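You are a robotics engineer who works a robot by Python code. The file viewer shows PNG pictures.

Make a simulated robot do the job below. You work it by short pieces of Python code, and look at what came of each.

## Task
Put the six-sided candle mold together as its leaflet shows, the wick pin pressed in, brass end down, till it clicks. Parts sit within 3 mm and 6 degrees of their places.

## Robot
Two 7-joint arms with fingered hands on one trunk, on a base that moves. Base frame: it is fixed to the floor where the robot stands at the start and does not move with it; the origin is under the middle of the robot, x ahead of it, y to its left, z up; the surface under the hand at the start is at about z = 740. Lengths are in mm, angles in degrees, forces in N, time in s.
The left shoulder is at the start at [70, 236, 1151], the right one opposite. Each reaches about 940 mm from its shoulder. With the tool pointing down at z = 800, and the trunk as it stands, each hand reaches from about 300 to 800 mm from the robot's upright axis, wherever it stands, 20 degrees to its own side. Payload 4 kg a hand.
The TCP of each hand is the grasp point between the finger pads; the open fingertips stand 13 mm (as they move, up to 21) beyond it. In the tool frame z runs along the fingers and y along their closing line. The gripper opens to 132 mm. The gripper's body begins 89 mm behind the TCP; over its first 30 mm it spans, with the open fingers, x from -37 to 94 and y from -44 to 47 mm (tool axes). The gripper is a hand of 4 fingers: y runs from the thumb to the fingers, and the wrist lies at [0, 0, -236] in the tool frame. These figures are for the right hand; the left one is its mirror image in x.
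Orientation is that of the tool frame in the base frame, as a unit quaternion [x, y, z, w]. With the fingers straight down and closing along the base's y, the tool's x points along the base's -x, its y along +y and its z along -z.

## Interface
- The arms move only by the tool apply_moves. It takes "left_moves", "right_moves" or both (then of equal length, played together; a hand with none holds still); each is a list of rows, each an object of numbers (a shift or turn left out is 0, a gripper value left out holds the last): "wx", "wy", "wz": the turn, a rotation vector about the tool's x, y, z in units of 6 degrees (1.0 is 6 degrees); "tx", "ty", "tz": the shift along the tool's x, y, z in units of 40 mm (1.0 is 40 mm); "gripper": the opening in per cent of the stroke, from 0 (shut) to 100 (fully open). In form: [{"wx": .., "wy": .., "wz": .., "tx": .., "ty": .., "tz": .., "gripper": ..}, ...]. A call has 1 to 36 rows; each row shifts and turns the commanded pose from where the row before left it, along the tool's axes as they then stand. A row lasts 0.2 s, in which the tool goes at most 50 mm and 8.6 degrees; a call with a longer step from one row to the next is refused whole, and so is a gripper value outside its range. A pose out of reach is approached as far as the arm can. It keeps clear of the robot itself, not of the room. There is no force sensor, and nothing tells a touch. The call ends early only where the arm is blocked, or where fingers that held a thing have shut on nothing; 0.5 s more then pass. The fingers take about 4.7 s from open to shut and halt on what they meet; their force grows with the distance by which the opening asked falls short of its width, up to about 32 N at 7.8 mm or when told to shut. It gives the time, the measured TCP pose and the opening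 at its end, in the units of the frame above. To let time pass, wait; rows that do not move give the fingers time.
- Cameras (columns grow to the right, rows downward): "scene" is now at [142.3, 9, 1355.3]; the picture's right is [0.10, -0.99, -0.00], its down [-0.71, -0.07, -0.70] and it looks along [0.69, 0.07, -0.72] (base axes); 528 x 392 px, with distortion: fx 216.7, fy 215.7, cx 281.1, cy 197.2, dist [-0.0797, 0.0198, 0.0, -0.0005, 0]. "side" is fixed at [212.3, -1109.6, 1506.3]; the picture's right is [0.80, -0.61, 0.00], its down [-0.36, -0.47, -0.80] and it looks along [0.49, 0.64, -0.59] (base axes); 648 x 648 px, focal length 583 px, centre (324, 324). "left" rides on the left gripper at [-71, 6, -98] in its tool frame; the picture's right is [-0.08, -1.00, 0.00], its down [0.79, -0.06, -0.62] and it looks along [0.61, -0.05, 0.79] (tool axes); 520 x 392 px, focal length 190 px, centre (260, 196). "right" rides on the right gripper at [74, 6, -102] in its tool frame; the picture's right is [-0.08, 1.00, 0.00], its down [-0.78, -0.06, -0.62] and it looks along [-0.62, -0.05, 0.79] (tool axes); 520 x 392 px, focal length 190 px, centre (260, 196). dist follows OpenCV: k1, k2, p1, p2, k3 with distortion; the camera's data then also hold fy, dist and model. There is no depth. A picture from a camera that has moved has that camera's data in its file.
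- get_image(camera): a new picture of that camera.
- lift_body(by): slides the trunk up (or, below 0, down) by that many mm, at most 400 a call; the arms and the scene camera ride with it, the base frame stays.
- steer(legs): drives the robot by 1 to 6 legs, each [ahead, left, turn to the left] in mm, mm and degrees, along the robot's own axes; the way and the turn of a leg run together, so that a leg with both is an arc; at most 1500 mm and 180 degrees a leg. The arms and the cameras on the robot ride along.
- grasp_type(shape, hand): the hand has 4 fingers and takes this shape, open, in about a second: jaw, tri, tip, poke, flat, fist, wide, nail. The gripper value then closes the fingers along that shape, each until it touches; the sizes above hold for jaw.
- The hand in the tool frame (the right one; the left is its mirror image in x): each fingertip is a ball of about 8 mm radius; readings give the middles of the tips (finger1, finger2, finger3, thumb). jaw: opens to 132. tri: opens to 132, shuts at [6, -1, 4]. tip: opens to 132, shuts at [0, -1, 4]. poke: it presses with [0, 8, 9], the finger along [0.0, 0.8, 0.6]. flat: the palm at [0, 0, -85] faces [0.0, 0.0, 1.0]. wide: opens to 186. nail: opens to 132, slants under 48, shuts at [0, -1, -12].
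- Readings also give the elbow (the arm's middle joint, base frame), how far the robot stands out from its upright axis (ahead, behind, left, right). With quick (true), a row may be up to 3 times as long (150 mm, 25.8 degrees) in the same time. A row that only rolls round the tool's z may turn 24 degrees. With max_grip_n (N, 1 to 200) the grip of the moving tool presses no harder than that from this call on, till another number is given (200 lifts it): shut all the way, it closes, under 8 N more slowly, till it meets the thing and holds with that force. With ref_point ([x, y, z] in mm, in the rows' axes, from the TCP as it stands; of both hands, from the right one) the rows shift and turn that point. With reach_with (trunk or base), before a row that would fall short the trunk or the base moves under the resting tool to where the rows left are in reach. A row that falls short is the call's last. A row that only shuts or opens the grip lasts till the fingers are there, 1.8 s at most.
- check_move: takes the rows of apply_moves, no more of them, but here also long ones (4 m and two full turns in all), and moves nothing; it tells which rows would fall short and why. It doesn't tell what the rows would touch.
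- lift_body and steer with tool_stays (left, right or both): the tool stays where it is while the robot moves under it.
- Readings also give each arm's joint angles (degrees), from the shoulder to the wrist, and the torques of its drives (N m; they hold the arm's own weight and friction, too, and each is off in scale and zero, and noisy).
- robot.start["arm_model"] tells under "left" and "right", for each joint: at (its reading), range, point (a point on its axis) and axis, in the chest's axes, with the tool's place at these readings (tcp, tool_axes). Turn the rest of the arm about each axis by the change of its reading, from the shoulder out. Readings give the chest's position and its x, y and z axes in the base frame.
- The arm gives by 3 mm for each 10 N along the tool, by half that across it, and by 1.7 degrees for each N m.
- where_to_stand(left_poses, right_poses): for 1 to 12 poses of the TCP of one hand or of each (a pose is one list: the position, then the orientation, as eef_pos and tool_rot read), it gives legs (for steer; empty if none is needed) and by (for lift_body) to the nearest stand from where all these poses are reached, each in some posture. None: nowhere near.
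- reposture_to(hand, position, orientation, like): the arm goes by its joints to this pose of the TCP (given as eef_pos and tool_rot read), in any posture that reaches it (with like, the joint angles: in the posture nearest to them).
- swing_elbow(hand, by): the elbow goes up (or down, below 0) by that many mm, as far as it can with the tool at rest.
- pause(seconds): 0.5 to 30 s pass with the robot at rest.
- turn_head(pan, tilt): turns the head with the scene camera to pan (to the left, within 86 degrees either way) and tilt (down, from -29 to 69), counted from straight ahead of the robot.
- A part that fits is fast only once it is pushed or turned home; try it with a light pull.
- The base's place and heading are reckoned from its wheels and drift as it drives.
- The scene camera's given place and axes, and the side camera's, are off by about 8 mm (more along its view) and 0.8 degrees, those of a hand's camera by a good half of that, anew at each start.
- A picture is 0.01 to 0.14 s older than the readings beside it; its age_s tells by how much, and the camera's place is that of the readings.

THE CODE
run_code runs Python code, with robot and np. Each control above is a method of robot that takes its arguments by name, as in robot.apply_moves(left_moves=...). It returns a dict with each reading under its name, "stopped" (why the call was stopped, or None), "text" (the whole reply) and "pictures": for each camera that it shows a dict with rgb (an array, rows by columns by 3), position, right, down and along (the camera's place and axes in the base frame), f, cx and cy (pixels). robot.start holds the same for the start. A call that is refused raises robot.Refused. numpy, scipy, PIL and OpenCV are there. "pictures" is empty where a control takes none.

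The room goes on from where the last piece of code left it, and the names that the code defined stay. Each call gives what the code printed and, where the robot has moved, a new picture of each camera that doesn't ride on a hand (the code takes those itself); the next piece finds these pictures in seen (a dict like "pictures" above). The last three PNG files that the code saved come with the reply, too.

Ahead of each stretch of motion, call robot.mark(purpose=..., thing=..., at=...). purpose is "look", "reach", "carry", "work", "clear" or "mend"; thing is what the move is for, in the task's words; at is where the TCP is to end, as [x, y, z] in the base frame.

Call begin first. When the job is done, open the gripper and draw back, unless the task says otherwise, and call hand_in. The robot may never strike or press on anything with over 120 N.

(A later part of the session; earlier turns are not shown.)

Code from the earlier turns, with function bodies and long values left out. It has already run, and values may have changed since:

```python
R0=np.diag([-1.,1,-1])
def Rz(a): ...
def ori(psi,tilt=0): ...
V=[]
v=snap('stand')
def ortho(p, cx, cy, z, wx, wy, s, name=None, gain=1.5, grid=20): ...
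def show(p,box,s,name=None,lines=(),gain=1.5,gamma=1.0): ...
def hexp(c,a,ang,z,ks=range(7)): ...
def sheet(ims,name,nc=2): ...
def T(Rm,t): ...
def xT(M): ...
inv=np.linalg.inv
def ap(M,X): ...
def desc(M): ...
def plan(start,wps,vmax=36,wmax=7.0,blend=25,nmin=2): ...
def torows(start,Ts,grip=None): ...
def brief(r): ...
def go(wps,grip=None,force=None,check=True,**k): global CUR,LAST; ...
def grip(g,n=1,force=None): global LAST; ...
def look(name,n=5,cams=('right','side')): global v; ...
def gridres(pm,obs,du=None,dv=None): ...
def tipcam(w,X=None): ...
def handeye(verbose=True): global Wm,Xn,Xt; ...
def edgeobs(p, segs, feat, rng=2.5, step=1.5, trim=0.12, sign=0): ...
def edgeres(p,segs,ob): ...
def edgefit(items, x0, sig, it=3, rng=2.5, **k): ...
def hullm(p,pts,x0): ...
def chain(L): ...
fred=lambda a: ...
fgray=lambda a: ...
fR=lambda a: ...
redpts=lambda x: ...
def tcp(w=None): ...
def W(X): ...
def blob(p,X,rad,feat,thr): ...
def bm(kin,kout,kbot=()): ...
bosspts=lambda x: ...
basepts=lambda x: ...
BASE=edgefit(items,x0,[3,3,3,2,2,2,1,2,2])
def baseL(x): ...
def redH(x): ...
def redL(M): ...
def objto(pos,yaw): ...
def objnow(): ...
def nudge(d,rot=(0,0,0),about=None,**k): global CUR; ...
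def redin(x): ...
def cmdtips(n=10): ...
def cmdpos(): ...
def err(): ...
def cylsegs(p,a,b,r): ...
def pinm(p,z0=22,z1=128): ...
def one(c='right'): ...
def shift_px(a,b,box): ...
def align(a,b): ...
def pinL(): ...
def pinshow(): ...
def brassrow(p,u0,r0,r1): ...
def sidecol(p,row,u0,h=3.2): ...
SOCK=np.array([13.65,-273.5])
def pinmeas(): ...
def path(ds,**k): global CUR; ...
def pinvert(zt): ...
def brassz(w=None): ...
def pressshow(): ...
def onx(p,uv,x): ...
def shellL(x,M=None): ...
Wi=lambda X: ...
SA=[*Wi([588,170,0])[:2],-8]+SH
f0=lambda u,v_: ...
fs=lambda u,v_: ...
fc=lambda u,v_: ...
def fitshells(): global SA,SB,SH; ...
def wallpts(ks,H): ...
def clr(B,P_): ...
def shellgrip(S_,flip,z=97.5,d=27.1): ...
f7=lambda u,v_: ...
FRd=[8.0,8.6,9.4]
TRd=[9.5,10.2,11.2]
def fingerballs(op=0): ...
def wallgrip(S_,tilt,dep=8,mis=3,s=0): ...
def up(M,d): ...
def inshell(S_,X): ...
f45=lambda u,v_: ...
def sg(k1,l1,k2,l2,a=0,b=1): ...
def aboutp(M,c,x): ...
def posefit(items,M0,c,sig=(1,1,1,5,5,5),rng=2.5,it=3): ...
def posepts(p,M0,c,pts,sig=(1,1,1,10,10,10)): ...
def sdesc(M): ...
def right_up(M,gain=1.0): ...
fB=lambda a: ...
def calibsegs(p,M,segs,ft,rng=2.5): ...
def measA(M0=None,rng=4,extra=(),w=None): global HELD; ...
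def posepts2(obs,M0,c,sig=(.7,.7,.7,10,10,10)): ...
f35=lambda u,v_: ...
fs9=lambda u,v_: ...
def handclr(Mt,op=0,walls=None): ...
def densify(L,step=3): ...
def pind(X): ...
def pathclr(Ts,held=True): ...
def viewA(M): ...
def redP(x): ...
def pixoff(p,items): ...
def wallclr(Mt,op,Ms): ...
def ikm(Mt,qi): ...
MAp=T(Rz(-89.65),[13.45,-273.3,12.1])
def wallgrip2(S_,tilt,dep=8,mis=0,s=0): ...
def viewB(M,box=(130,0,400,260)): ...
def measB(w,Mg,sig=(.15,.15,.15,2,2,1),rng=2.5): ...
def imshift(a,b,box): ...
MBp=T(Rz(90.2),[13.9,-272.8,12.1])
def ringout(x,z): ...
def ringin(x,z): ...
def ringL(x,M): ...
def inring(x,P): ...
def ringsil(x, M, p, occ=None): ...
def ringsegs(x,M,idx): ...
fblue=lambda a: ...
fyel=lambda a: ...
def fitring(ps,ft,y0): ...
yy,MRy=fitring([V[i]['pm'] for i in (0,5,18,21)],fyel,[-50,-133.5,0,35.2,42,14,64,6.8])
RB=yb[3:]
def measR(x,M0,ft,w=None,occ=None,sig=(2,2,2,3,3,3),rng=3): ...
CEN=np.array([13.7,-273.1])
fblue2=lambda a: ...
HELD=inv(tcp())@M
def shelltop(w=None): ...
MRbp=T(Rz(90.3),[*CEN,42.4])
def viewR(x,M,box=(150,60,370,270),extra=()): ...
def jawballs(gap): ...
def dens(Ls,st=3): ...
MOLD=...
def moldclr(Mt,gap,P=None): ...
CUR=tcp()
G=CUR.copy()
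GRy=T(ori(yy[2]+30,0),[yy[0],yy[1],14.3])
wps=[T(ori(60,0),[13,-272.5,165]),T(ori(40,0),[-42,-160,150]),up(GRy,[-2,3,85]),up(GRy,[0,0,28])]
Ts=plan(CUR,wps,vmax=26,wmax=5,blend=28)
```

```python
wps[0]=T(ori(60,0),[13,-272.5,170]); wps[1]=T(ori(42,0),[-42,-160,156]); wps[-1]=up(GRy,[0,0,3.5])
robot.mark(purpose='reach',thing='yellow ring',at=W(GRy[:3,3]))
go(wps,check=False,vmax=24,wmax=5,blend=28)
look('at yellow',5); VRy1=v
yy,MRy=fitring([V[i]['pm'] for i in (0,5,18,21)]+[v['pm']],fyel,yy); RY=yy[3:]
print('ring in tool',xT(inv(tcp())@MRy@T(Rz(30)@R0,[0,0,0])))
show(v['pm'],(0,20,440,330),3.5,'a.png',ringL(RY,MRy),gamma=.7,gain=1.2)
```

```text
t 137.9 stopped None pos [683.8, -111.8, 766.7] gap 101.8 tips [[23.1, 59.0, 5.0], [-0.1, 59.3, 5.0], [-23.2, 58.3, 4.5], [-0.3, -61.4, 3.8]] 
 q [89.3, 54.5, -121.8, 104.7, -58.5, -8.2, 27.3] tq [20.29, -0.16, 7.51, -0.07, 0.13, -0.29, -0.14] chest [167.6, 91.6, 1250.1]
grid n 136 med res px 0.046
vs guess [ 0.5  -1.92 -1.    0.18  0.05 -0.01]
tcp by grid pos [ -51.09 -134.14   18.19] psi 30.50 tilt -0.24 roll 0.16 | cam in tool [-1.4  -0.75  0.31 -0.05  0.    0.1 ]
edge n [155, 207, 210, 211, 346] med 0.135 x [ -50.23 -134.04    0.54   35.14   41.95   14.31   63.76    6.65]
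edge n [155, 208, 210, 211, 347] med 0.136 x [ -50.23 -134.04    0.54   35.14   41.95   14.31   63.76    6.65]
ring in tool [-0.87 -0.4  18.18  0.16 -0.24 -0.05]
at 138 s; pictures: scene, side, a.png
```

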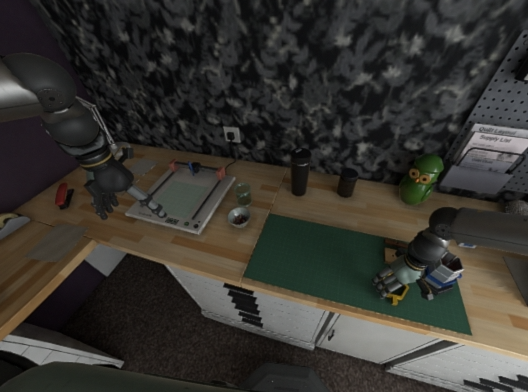

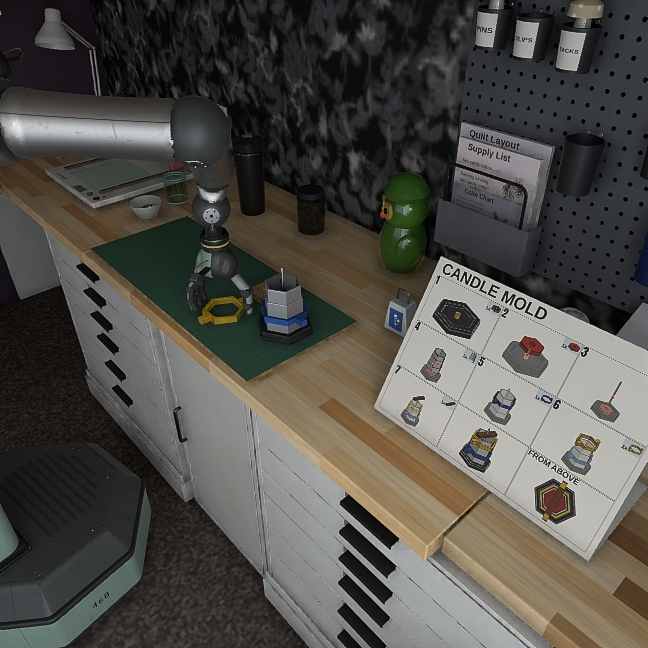

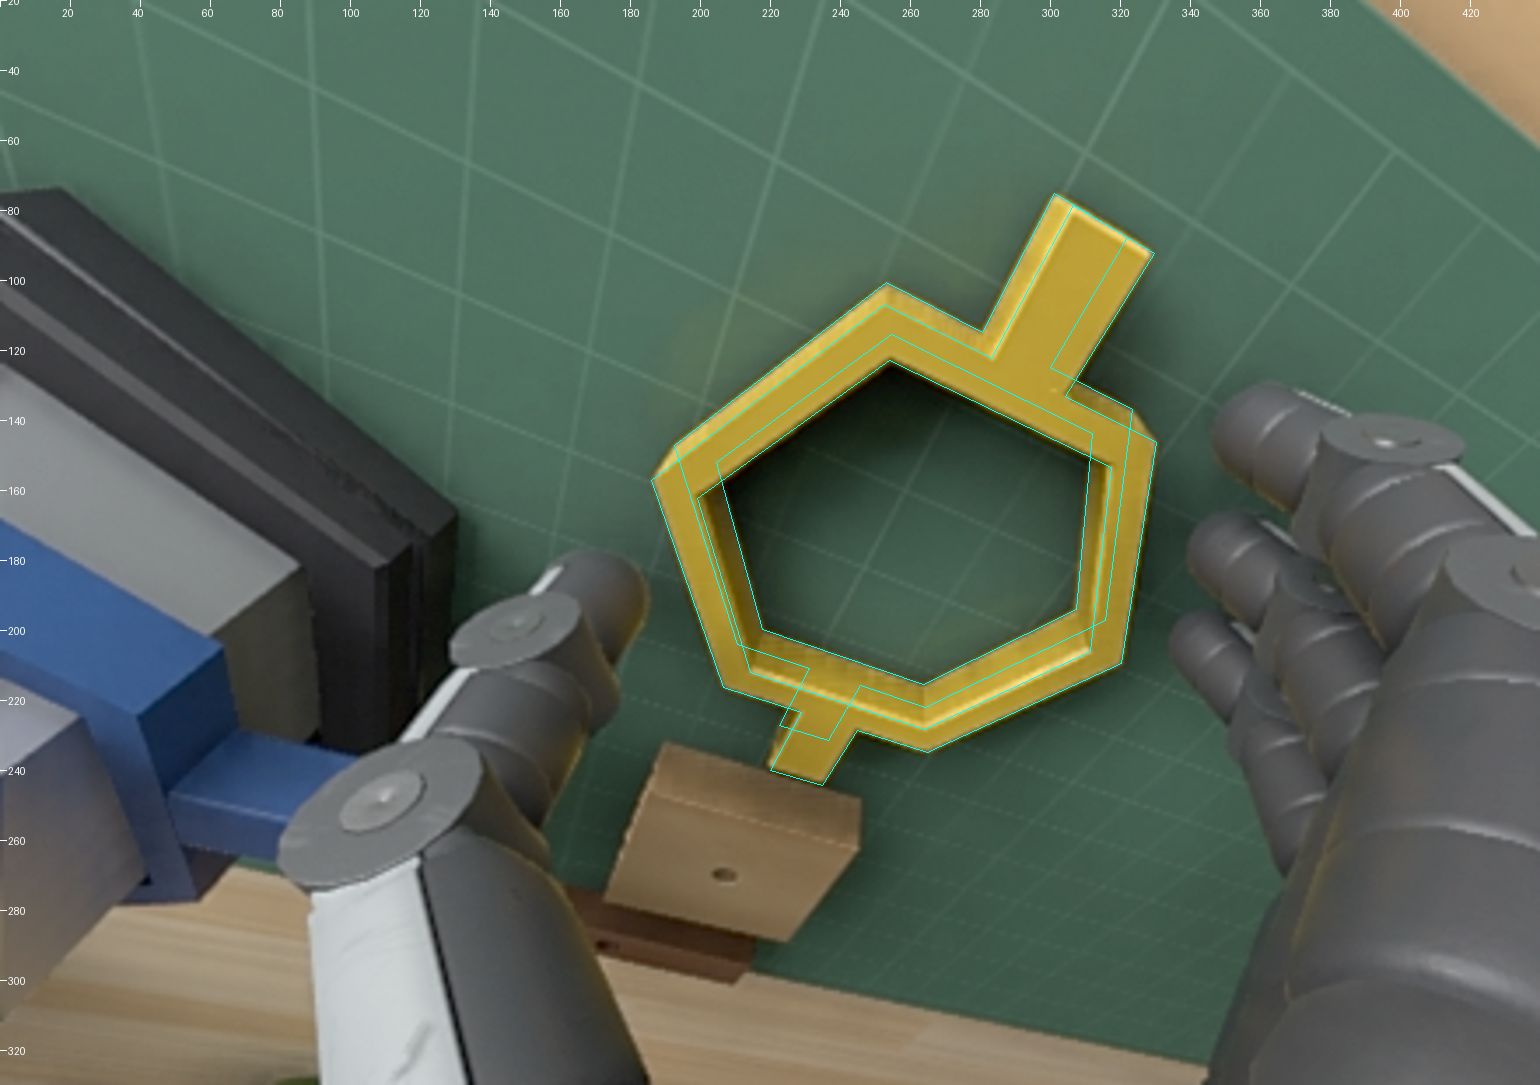

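```python
rows=[{'tx':-0.8/40,'ty':0.8/40,'tz':2.8/40,'gripper':70.},{'tz':1.1/40,'gripper':66.},{'gripper':0.},{'gripper':0.}]
LAST=robot.apply_moves(right_moves=rows,max_grip_n=10); brief(LAST)
look('yellow gripped',5); VRy2=v
M=measR(RY,MRy,fyel,sig=(2,2,.2,.2,.2,3)); HELD=inv(tcp())@M
print('ring in tool',xT(HELD@T(Rz(30)@R0,[0,0,0])))
show(v['pm'],(100,40,440,300),4,'a.png',ringL(RY,M),gamma=.7,gain=1.2)
CUR=tcp()
wps=[objto([M[0,3],M[1,3],45],0.5),objto([-30,-170,172],-55),objto([*CEN,172],-89.7),objto([*CEN,126],-89.7)]
Ts=plan(CUR,wps,vmax=24,wmax=7.5,blend=22)
RP=dens(ringL(RY,np.eye(4)))
from scipy.spatial import cKDTree
tree=cKDTree(MOLD)
for t in Ts: print(sdesc(t@HELD),moldclr(t,80),tree.query(ap(t@HELD,RP))[0].min().round(1))
print(robot.check_move(right_moves=torows(CUR,Ts+[objto([*CEN,87],-89.7)]))['text'][:100])
```

```text
t 140.2 stopped None pos [685.7, -110.2, 763.5] gap 75.2 tips [[23.1, 45.0, 4.8], [0.3, 45.2, 4.6], [-23.0, 45.5, 5.4], [-0.6, -52.2, 4.0]] 
 q [88.8, 54.1, -121.8, 104.3, -58.1, -8.3, 27.2] tq [19.0, 0.38, 6.51, -1.05, -0.12, -0.7, -0.19] chest [166.7, 90.1, 1249.9]
grid n 127 med res px 0.048
vs guess [ 0.49  0.29  0.8  -0.01 -0.06  0.04]
tcp by grid pos [ -50.73 -132.45   14.49] psi 30.55 tilt -0.19 roll 0.23 | cam in tool [ 0.67 -0.    0.38 -0.07  0.1  -0.02]
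edge n [352] med 0.132 x [ 0.83 -1.16 -0.21  0.23 -0.33  0.09]
edge n [352] med 0.13 x [ 0.01  0.   -0.02  0.02 -0.02 -0.01]
pos [ -49.35 -135.17   -0.23] yaw 0.62 lean u -0.35 v -0.25
ring in tool [ 0.14 -3.1  14.71  0.19 -0.62 -0.08]
pos [ -49.35 -135.17    9.36] yaw 0.60 lean u -0.28 v -0.20 22.4 44.4
pos [ -49.3  -135.25   28.52] yaw 0.42 lean u -0.13 v -0.09 26.6 45.2
pos [ -48.   -137.67   52.29] yaw -3.33 lean u -0.01 v -0.01 32.9 44.2
pos [ -45.4  -142.48   70.84] yaw -10.79 lean u -0.00 v -0.00 34.1 38.6
pos [ -42.8  -147.27   87.97] yaw -18.28 lean u -0.00 v -0.00 35.1 42.7
pos [ -40.21 -152.01  105.1 ] yaw -25.77 lean u -0.00 v -0.00 38.0 47.6
pos [ -37.61 -156.69  122.24] yaw -33.25 lean u -0.00 v -0.00 41.9 40.7
pos [ -35.01 -161.32  139.37] yaw -40.74 lean u -0.00 v -0.00 49.4 38.2
pos [ -32.39 -165.9   156.5 ] yaw -48.23 lean u -0.00 v -0.00 60.9 44.7
pos [ -27.88 -175.41  168.84] yaw -55.71 lean u -0.00 v -0.00 68.5 45.6
pos [ -19.79 -194.32  172.  ] yaw -63.16 lean u -0.00 v -0.00 65.5 28.4
pos [ -10.62 -216.06  172.  ] yaw -70.47 lean u -0.00 v -0.00 55.9 18.1
pos [  -1.4  -237.77  172.  ] yaw -77.78 lean u -0.00 v 0.00 48.2 18.3
pos [   7.83 -259.41  171.31] yaw -85.08 lean u -0.00 v 0.00 44.7 26.9
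pos [  13.58 -272.81  154.73] yaw -89.60 lean u -0.00 v 0.00 39.0 34.5
pos [  13.7  -273.1   135.58] yaw -89.70 lean u 0.00 v -0.00 22.4 18.4
pos [  13.7 -273.1  126. ] yaw -89.70 lean u 0.00 v -0.00 14.1 8.9
every row is in reach
right fingertips at the last pose, as now bent (base frame): [[785.0, -199.0,
at 140 s; pictures: scene, side, a.png
```

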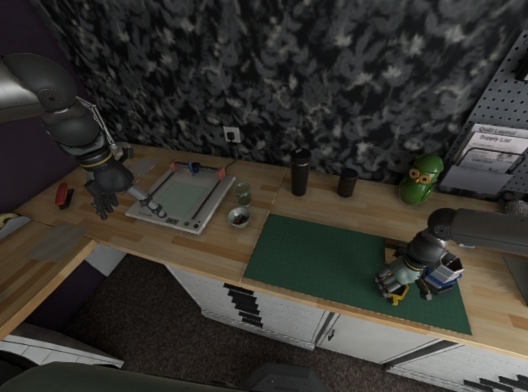

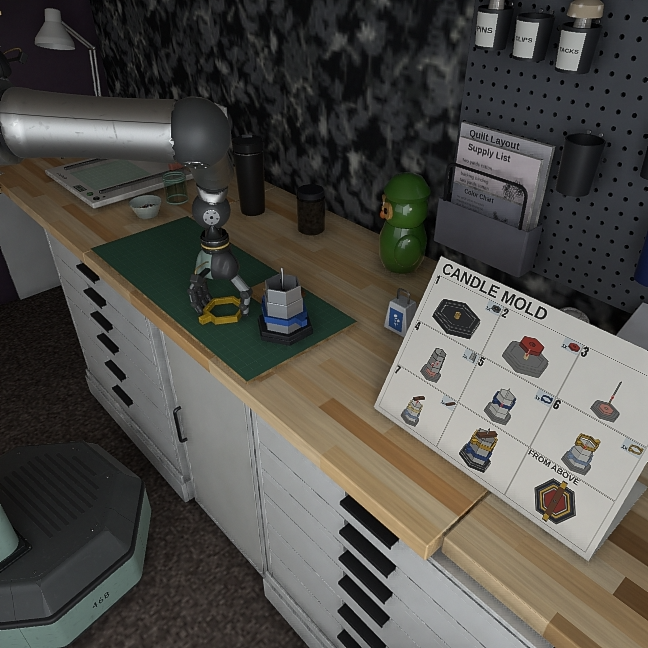

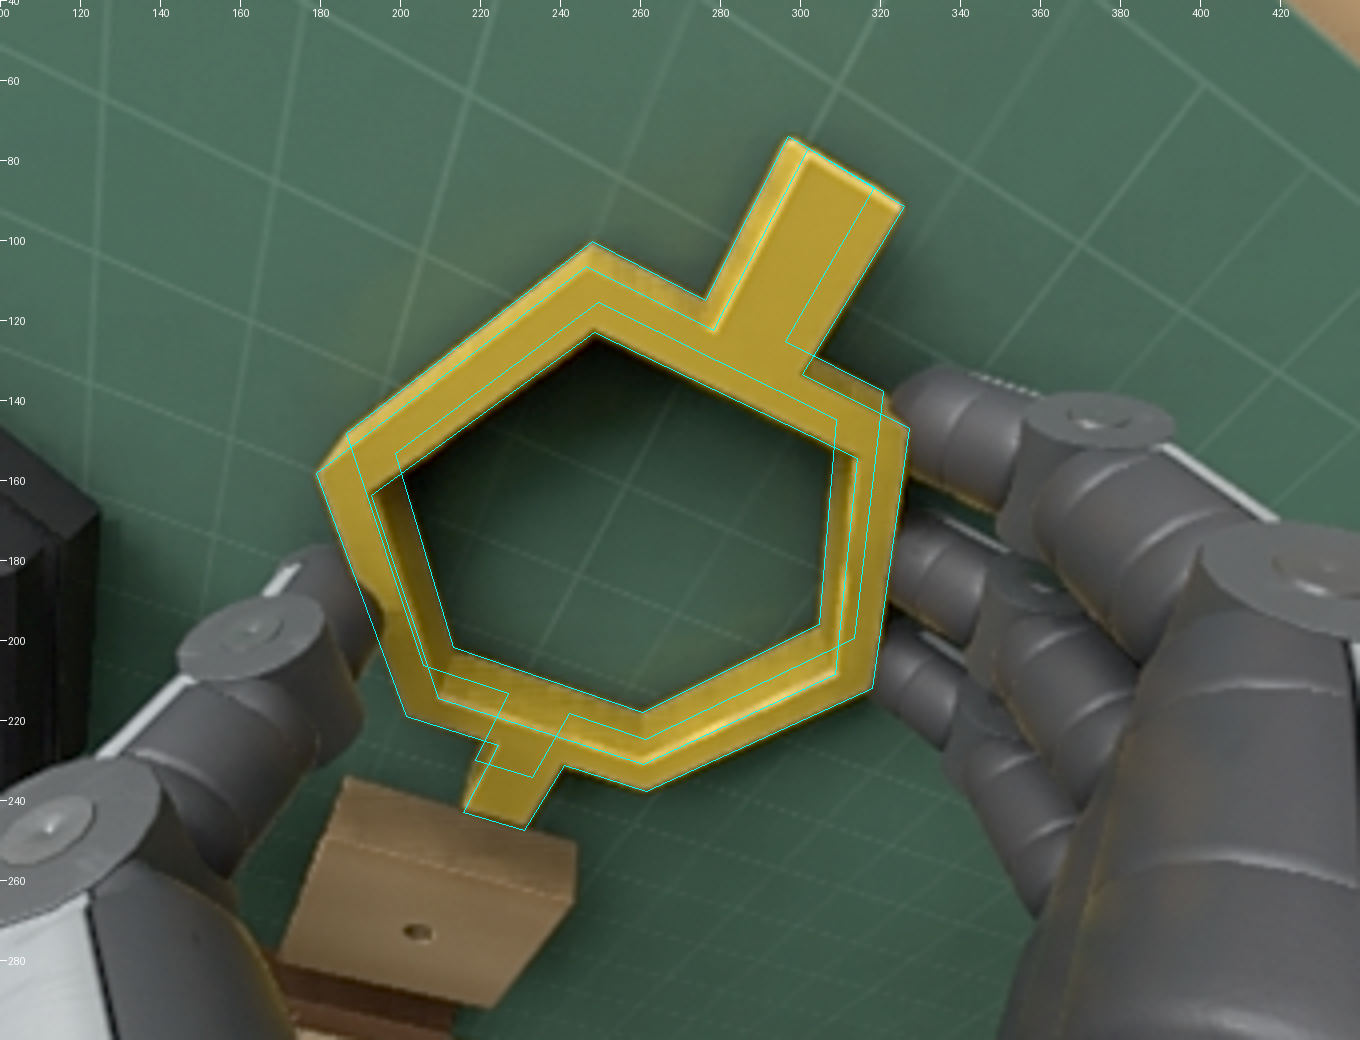

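```python
robot.mark(purpose='carry',thing='yellow ring',at=W(objto([*CEN,87.3],-89.7)[:3,3]))
go(wps,check=False,vmax=24,wmax=7.5,blend=22)
look('yellow over',5); VRy3=v
print('expected',sdesc(tcp()@HELD))
fyel2=lambda a:100*(a[...,0]-a[...,2])/(a.sum(-1)/3+25)
M=measR(RY,tcp()@HELD,fyel); M2=measR(RY,tcp()@HELD,fyel2)
def shelltop(w=None):
    w=w or v
    S=np.concatenate([ap(MAp,np.array([sg(0,1,1,1,.2,.9),sg(1,1,2,1,.1,.8),sg(2,1,3,1,.2,.9)])),ap(MBp,np.array([sg(0,1,1,1,.1,.8)]))])
    return edgefit([(w['pm'],lambda x:S+[x[0],x[1],0],fB)],[0,0],[2,2],rng=2)
shelltop(); viewR(RY,M,extra=ringL(RB,MRbp)[:1])
```

```text
t 144.2 stopped None pos [762.8, -244.0, 889.0] gap 75.1 tips [[23.2, 43.9, 4.7], [-0.1, 44.3, 6.0], [-22.8, 43.5, 5.0], [-0.6, -52.2, 4.0]] 
 q [106.7, 66.9, -121.5, 92.8, -73.2, 5.9, 94.8] tq [19.92, -5.72, 9.03, -1.24, 0.15, -0.41, -0.16] chest [167.0, 89.6, 1249.4]
grid n 85 med res px 0.094
vs guess [-0.05 -1.35 -0.12 -0.14  0.18  0.02]
tcp by grid pos [  15.42 -272.35  141.04] psi -59.98 tilt -0.25 roll 0.39 | cam in tool [-1.13 -1.54 -1.26 -0.01  0.13  0.15]
expected pos [  12.72 -273.68  126.31] yaw -89.91 lean u -0.36 v 0.23
edge n [333] med 0.156 x [-0.17 -0.27 -0.06  0.87  0.33  0.09]
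edge n [332] med 0.153 x [ 0.01 -0.   -0.   -0.    0.03  0.  ]
pos [  12.52 -273.84  126.25] yaw -89.81 lean u 0.00 v -0.64
edge n [282] med 0.324 x [-0.12 -0.15  0.35  1.91  1.27  0.04]
edge n [281] med 0.32 x [-0.01  0.03  0.05  0.06 -0.05  0.02]
pos [  12.44 -273.56  126.71] yaw -89.85 lean u 0.86 v -1.73
edge n [47] med 0.141 x [-0.02  0.64]
at 144 s; pictures: scene, side, a.png, b.png
```

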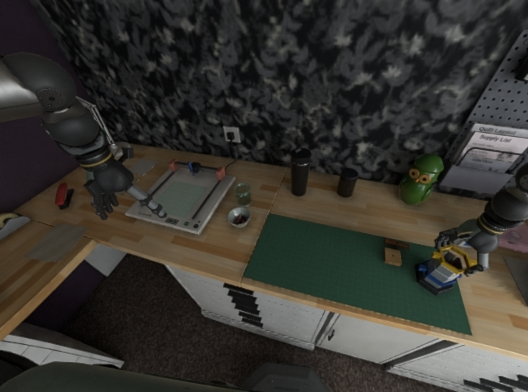

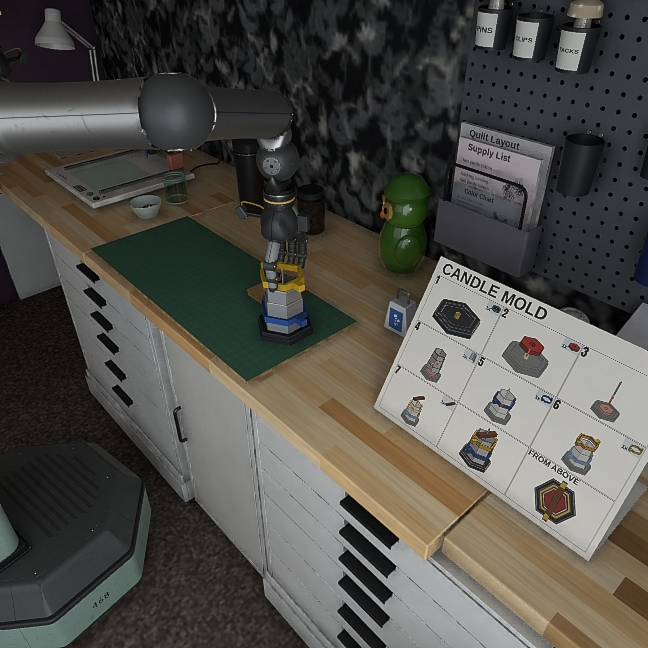

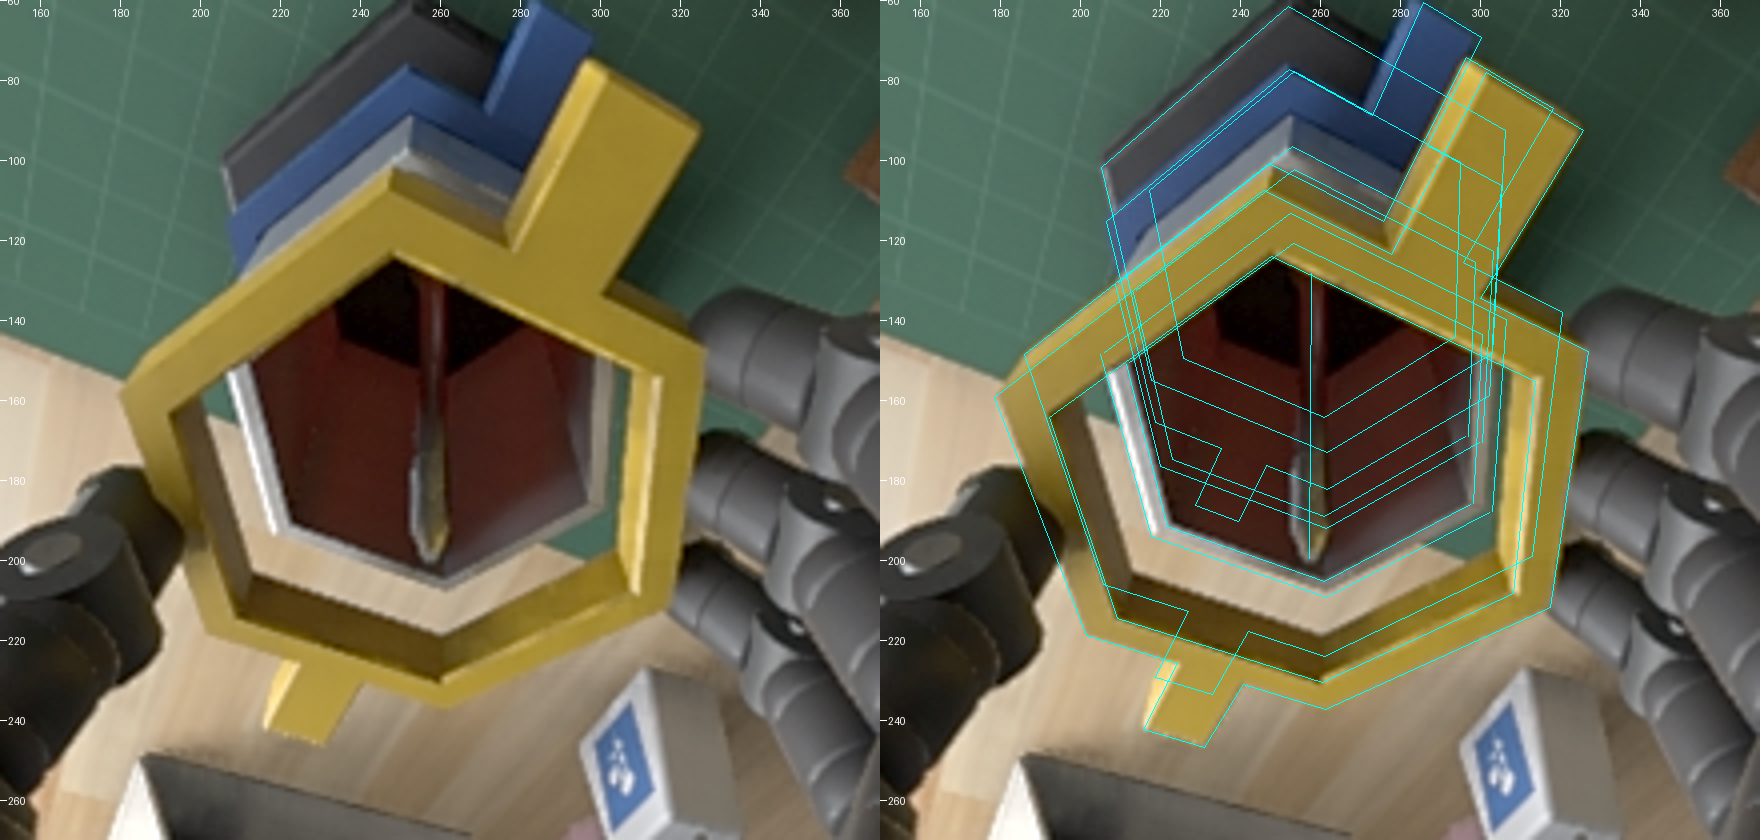

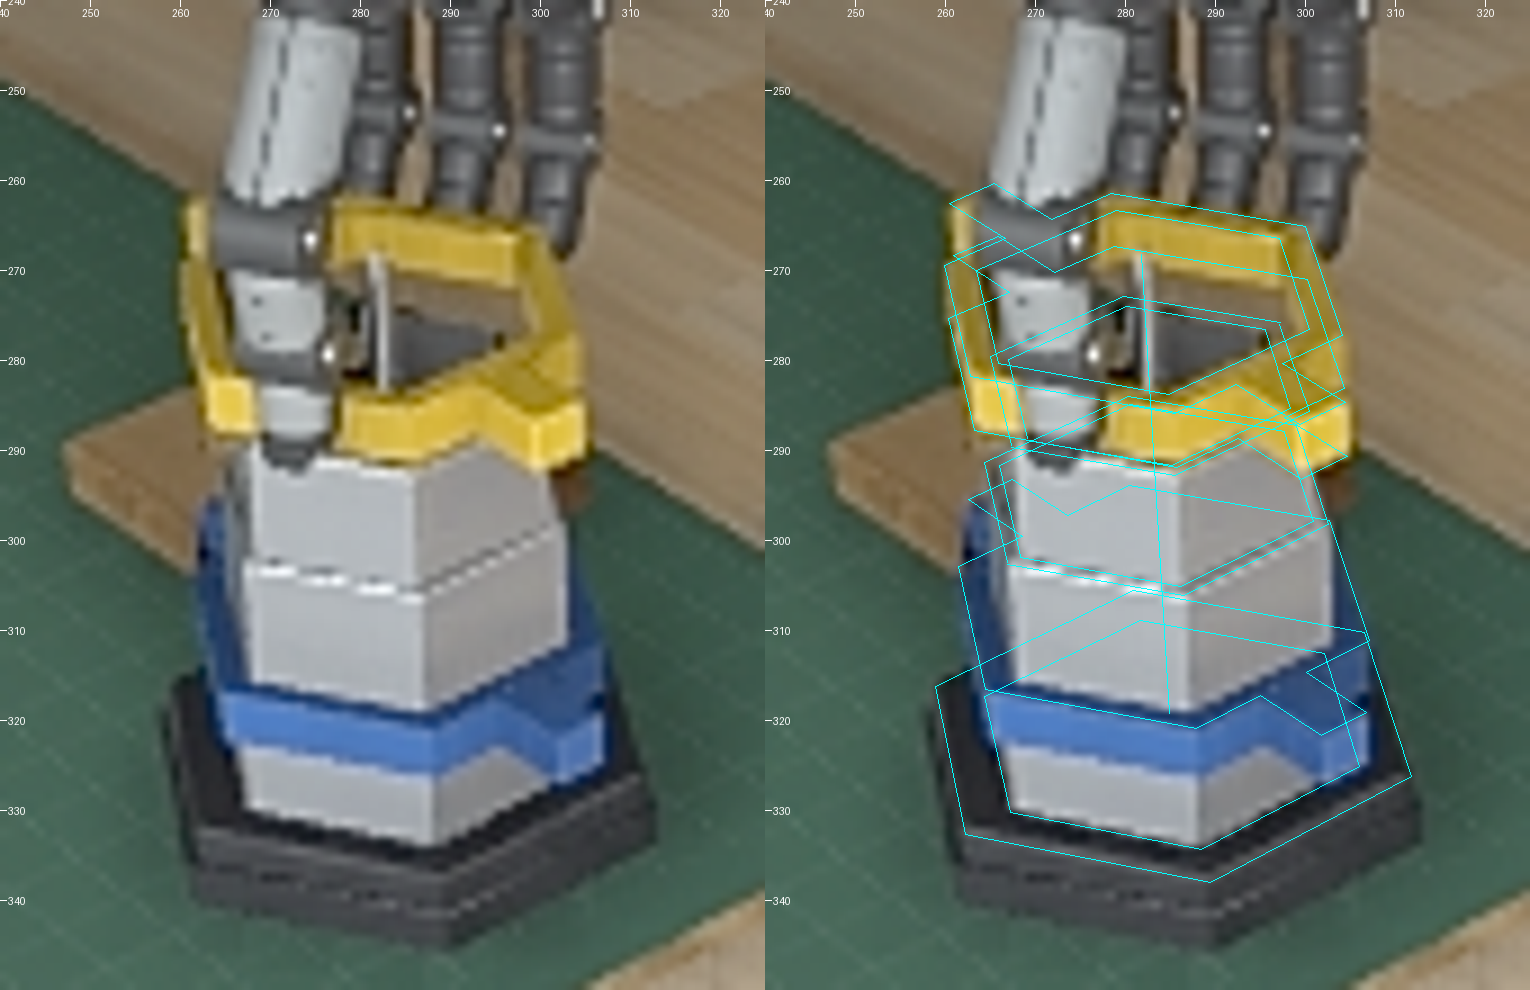

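```python
HELD=inv(tcp())@M
path([[1.0,1.0,-4],[1.0,1.0,-15]],vmax=4)
look('yellow 111',5)
print('expected',sdesc(tcp()@HELD)); shelltop(); viewR(RY,tcp()@HELD); err()
```

```text
t 146.2 stopped None pos [762.9, -243.1, 873.0] gap 75.1 tips [[23.2, 43.9, 4.7], [-0.1, 44.3, 6.0], [-22.8, 43.5, 5.0], [-0.6, -52.2, 4.0]] 
 q [104.5, 66.2, -121.6, 92.1, -71.1, 5.3, 94.9] tq [19.5, -5.6, 9.32, -1.58, 0.12, -0.28, -0.15] chest [167.1, 89.5, 1249.4]
grid n 83 med res px 0.078
vs guess [-0.88  0.63  0.17 -0.14 -0.13  0.01]
tcp by grid pos [  16.26 -270.09  125.23] psi -59.99 tilt -0.05 roll 0.37 | cam in tool [ 0.52  0.9  -1.02 -0.1   0.06  0.07]
expected pos [  13.38 -271.62  110.44] yaw -89.82 lean u -0.08 v -0.46
edge n [51] med 0.063 x [ 1.68 -1.83]
actual-cmd [-0.34  0.07 -1.31]
at 146 s; pictures: scene, side, a.png, b.png
```

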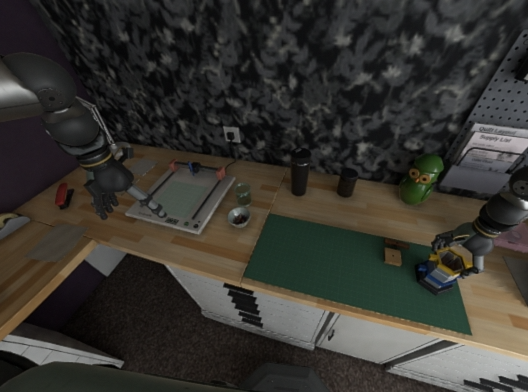

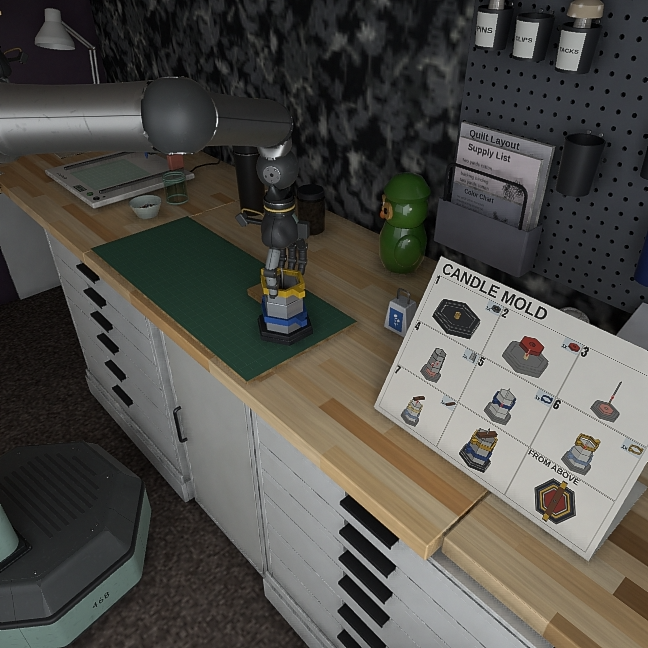

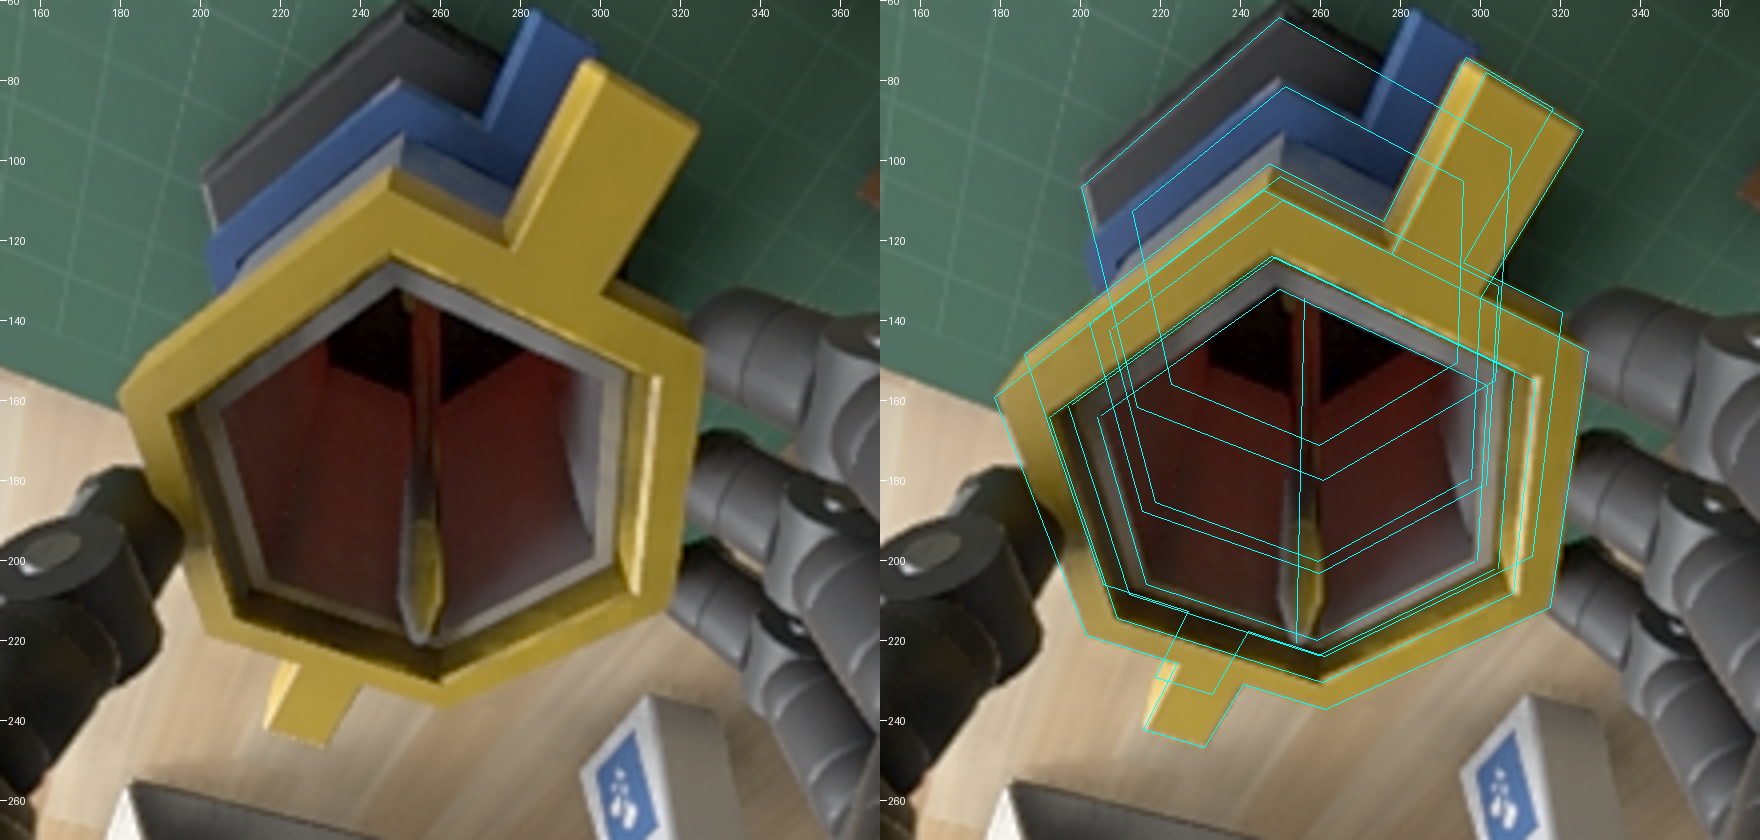

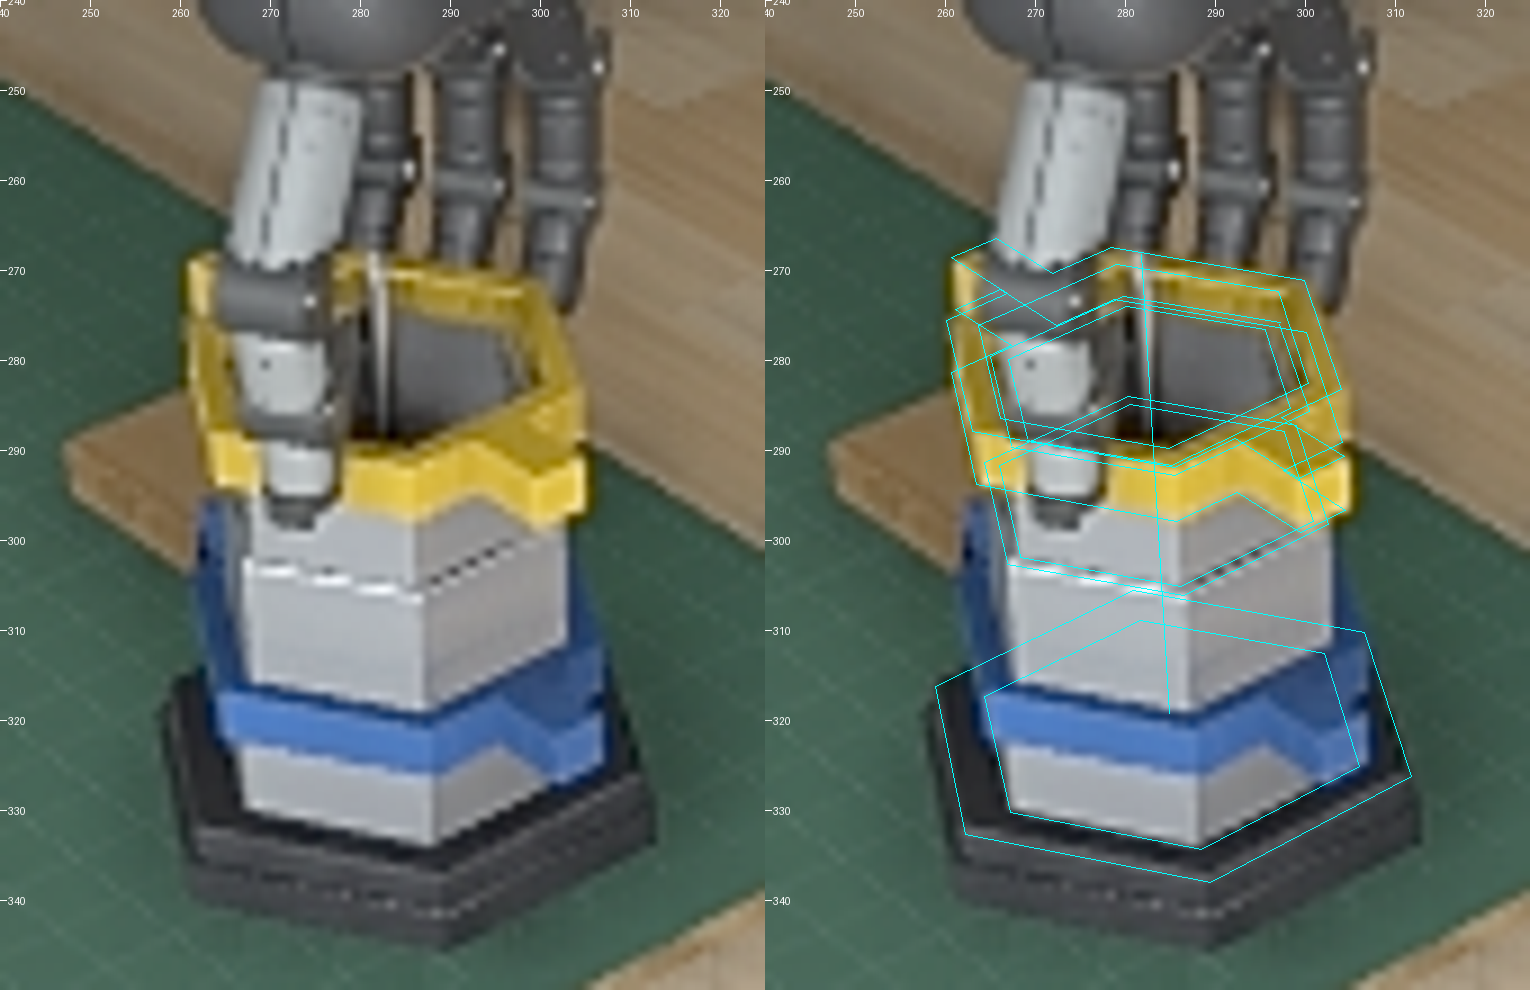

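```python
path([[0.2,-0.6,-4],[0.2,-0.7,-22.6]],vmax=5.5)
look('yellow 88',5)
def shelltop(w=None):
    w=w or v
    S=np.concatenate([ap(MBp,np.array([sg(0,1,1,1,.2,.9),sg(1,1,2,1,.1,.9),sg(2,1,3,1,.1,.9)])),ap(MAp,np.array([sg(0,1,1,1,.1,.8)]))])
    return edgefit([(w['pm'],lambda x:S+[x[0],x[1],0],fB)],[0,0],[2,2],rng=2)
print('expected',sdesc(tcp()@HELD)); shelltop(); viewR(RY,tcp()@HELD); err()
```

```text
t 147.6 stopped None pos [762.8, -242.6, 852.4] gap 75.1 tips [[23.2, 43.9, 4.7], [-0.1, 44.3, 6.0], [-22.8, 43.5, 5.0], [-0.6, -52.2, 4.0]] 
 q [102.4, 65.2, -123.4, 91.0, -67.3, 5.0, 95.1] tq [19.51, -5.87, 9.49, -1.23, 0.31, -0.12, -0.09] chest [167.8, 90.1, 1251.7]
grid n 80 med res px 0.076
vs guess [ 2.03 -0.66 -0.52  0.2   0.02 -0.02]
tcp by grid pos [  16.24 -270.17  103.78] psi -60.00 tilt -0.20 roll 0.33 | cam in tool [-0.93 -1.53 -0.41 -0.04  0.01  0.11]
expected pos [  13.33 -271.67   88.99] yaw -89.83 lean u 0.03 v -0.57
edge n [68] med 0.137 x [-0.53  0.21]
actual-cmd [-0.43  0.5  -0.22]
at 148 s; pictures: scene, side, a.png, b.png
```

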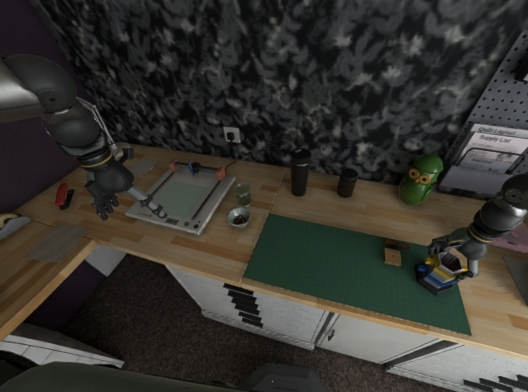

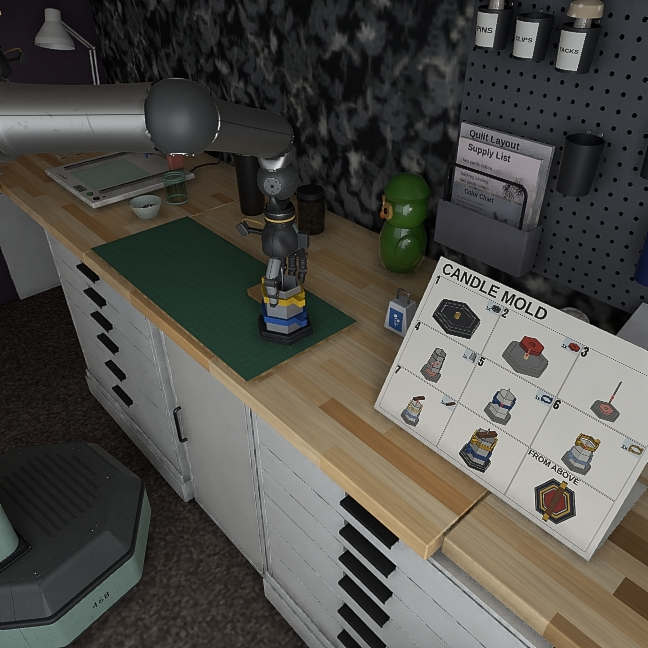

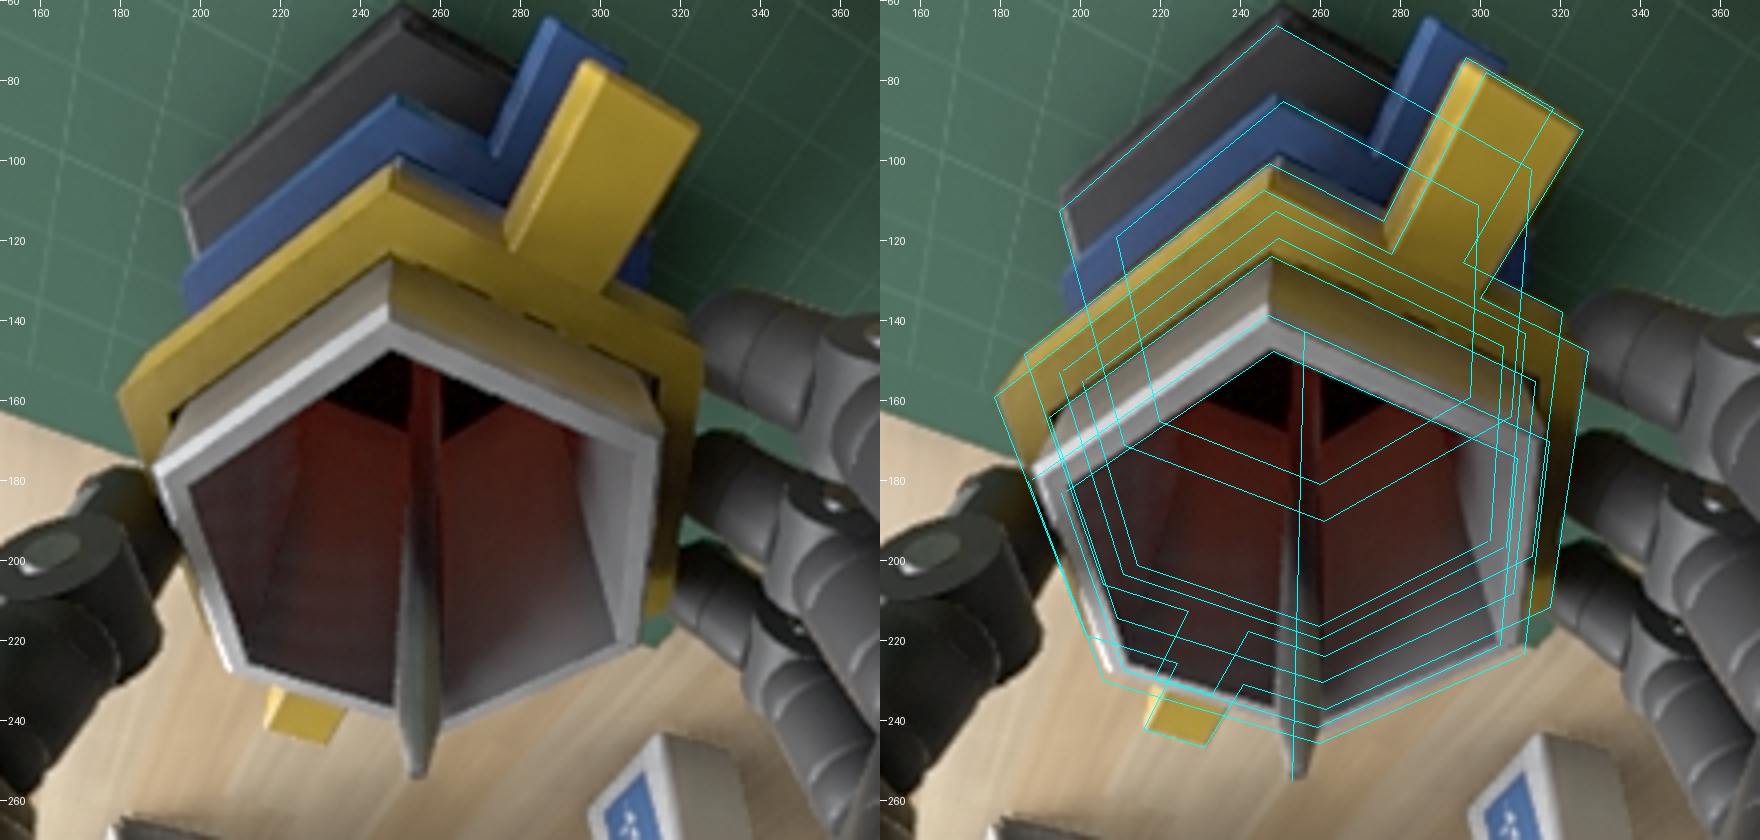

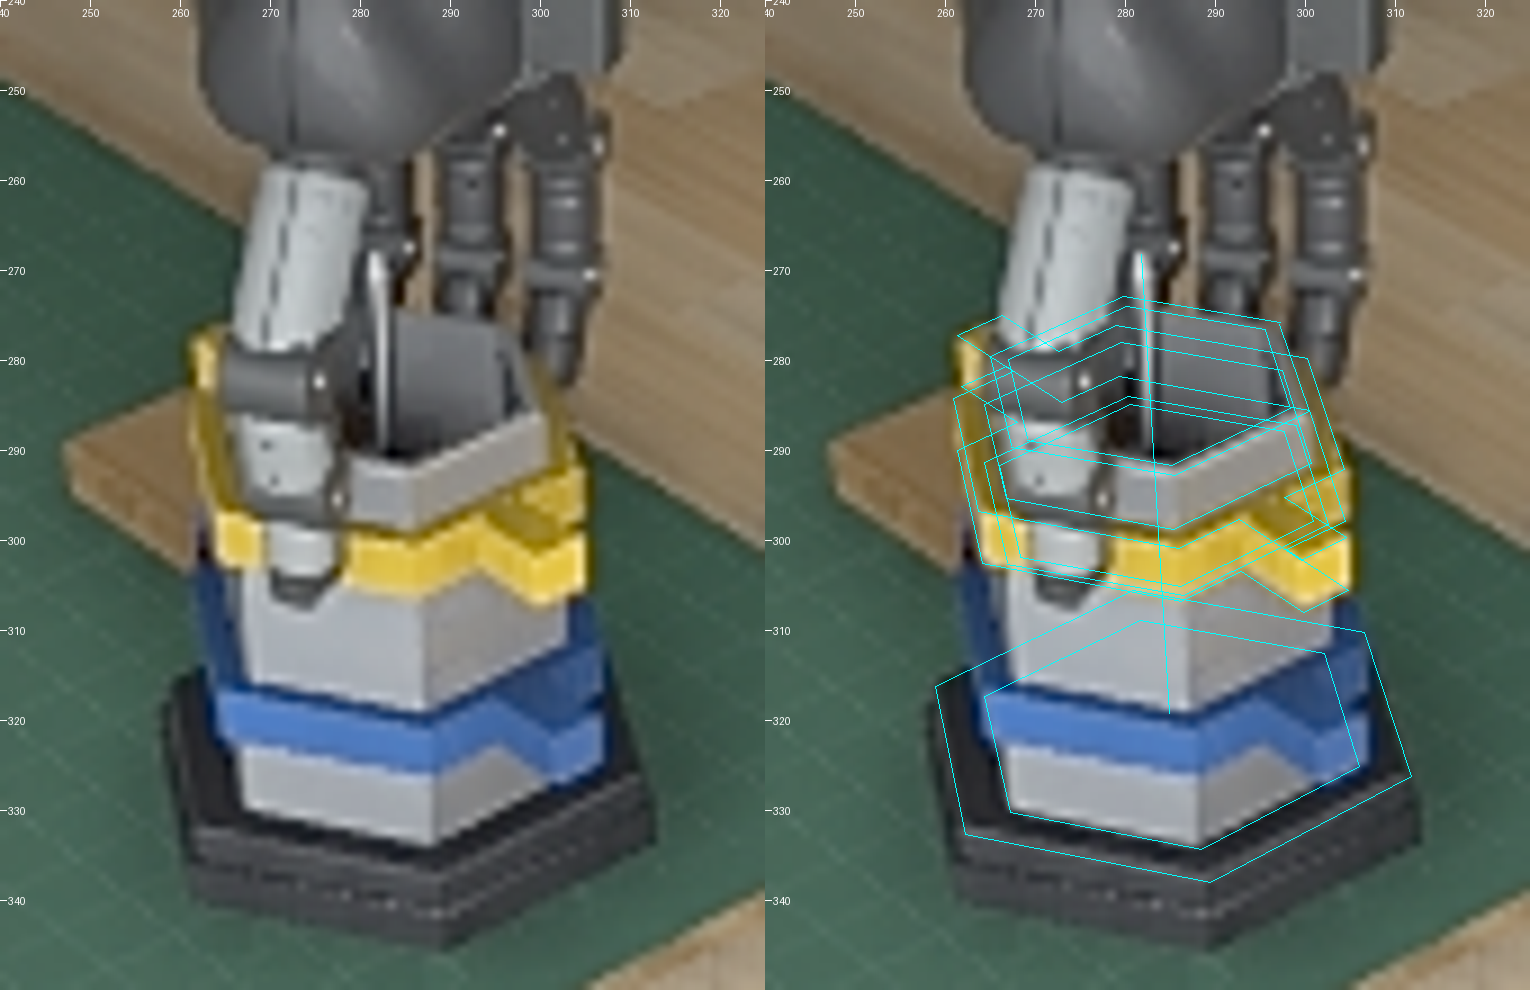

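```python
G=tcp()
LAST=robot.apply_moves(right_moves=torows(G,[up(G,[0,-0.7,-1.4])])+[{'gripper':74.}]); brief(LAST)
look('yellow released',5)
MRyp=T(Rz(90.3),[*CEN,87.3]); shelltop(); viewR(RY,MRyp)
sheet([ortho(V[i]['pm'],100,-155,12,110,130,4.5,None,1.7,grid=10) for i in (1,3,6,11,16,22)],'c.png',3)
```

```text
t 149.3 stopped None pos [761.4, -242.4, 850.5] gap 96.0 tips [[23.3, 56.1, 5.0], [0.1, 56.1, 4.7], [-22.4, 55.9, 5.3], [-1.0, -57.8, 2.9]] 
 q [102.2, 65.3, -123.4, 91.1, -67.2, 4.9, 95.0] tq [21.06, -3.67, 8.13, -2.2, 0.05, -0.47, -0.09] chest [167.7, 90.3, 1251.7]
grid n 81 med res px 0.068
vs guess [-1.37  0.47 -0.13 -0.06  0.07 -0.  ]
tcp by grid pos [  15.61 -270.88  102.2 ] psi -60.00 tilt -0.24 roll 0.34 | cam in tool [-1.89 -0.14 -0.27  0.    0.12  0.15]
edge n [57] med 0.07 x [-0.43  0.32]
at 149 s; pictures: scene, side, a.png, b.png, c.png
```

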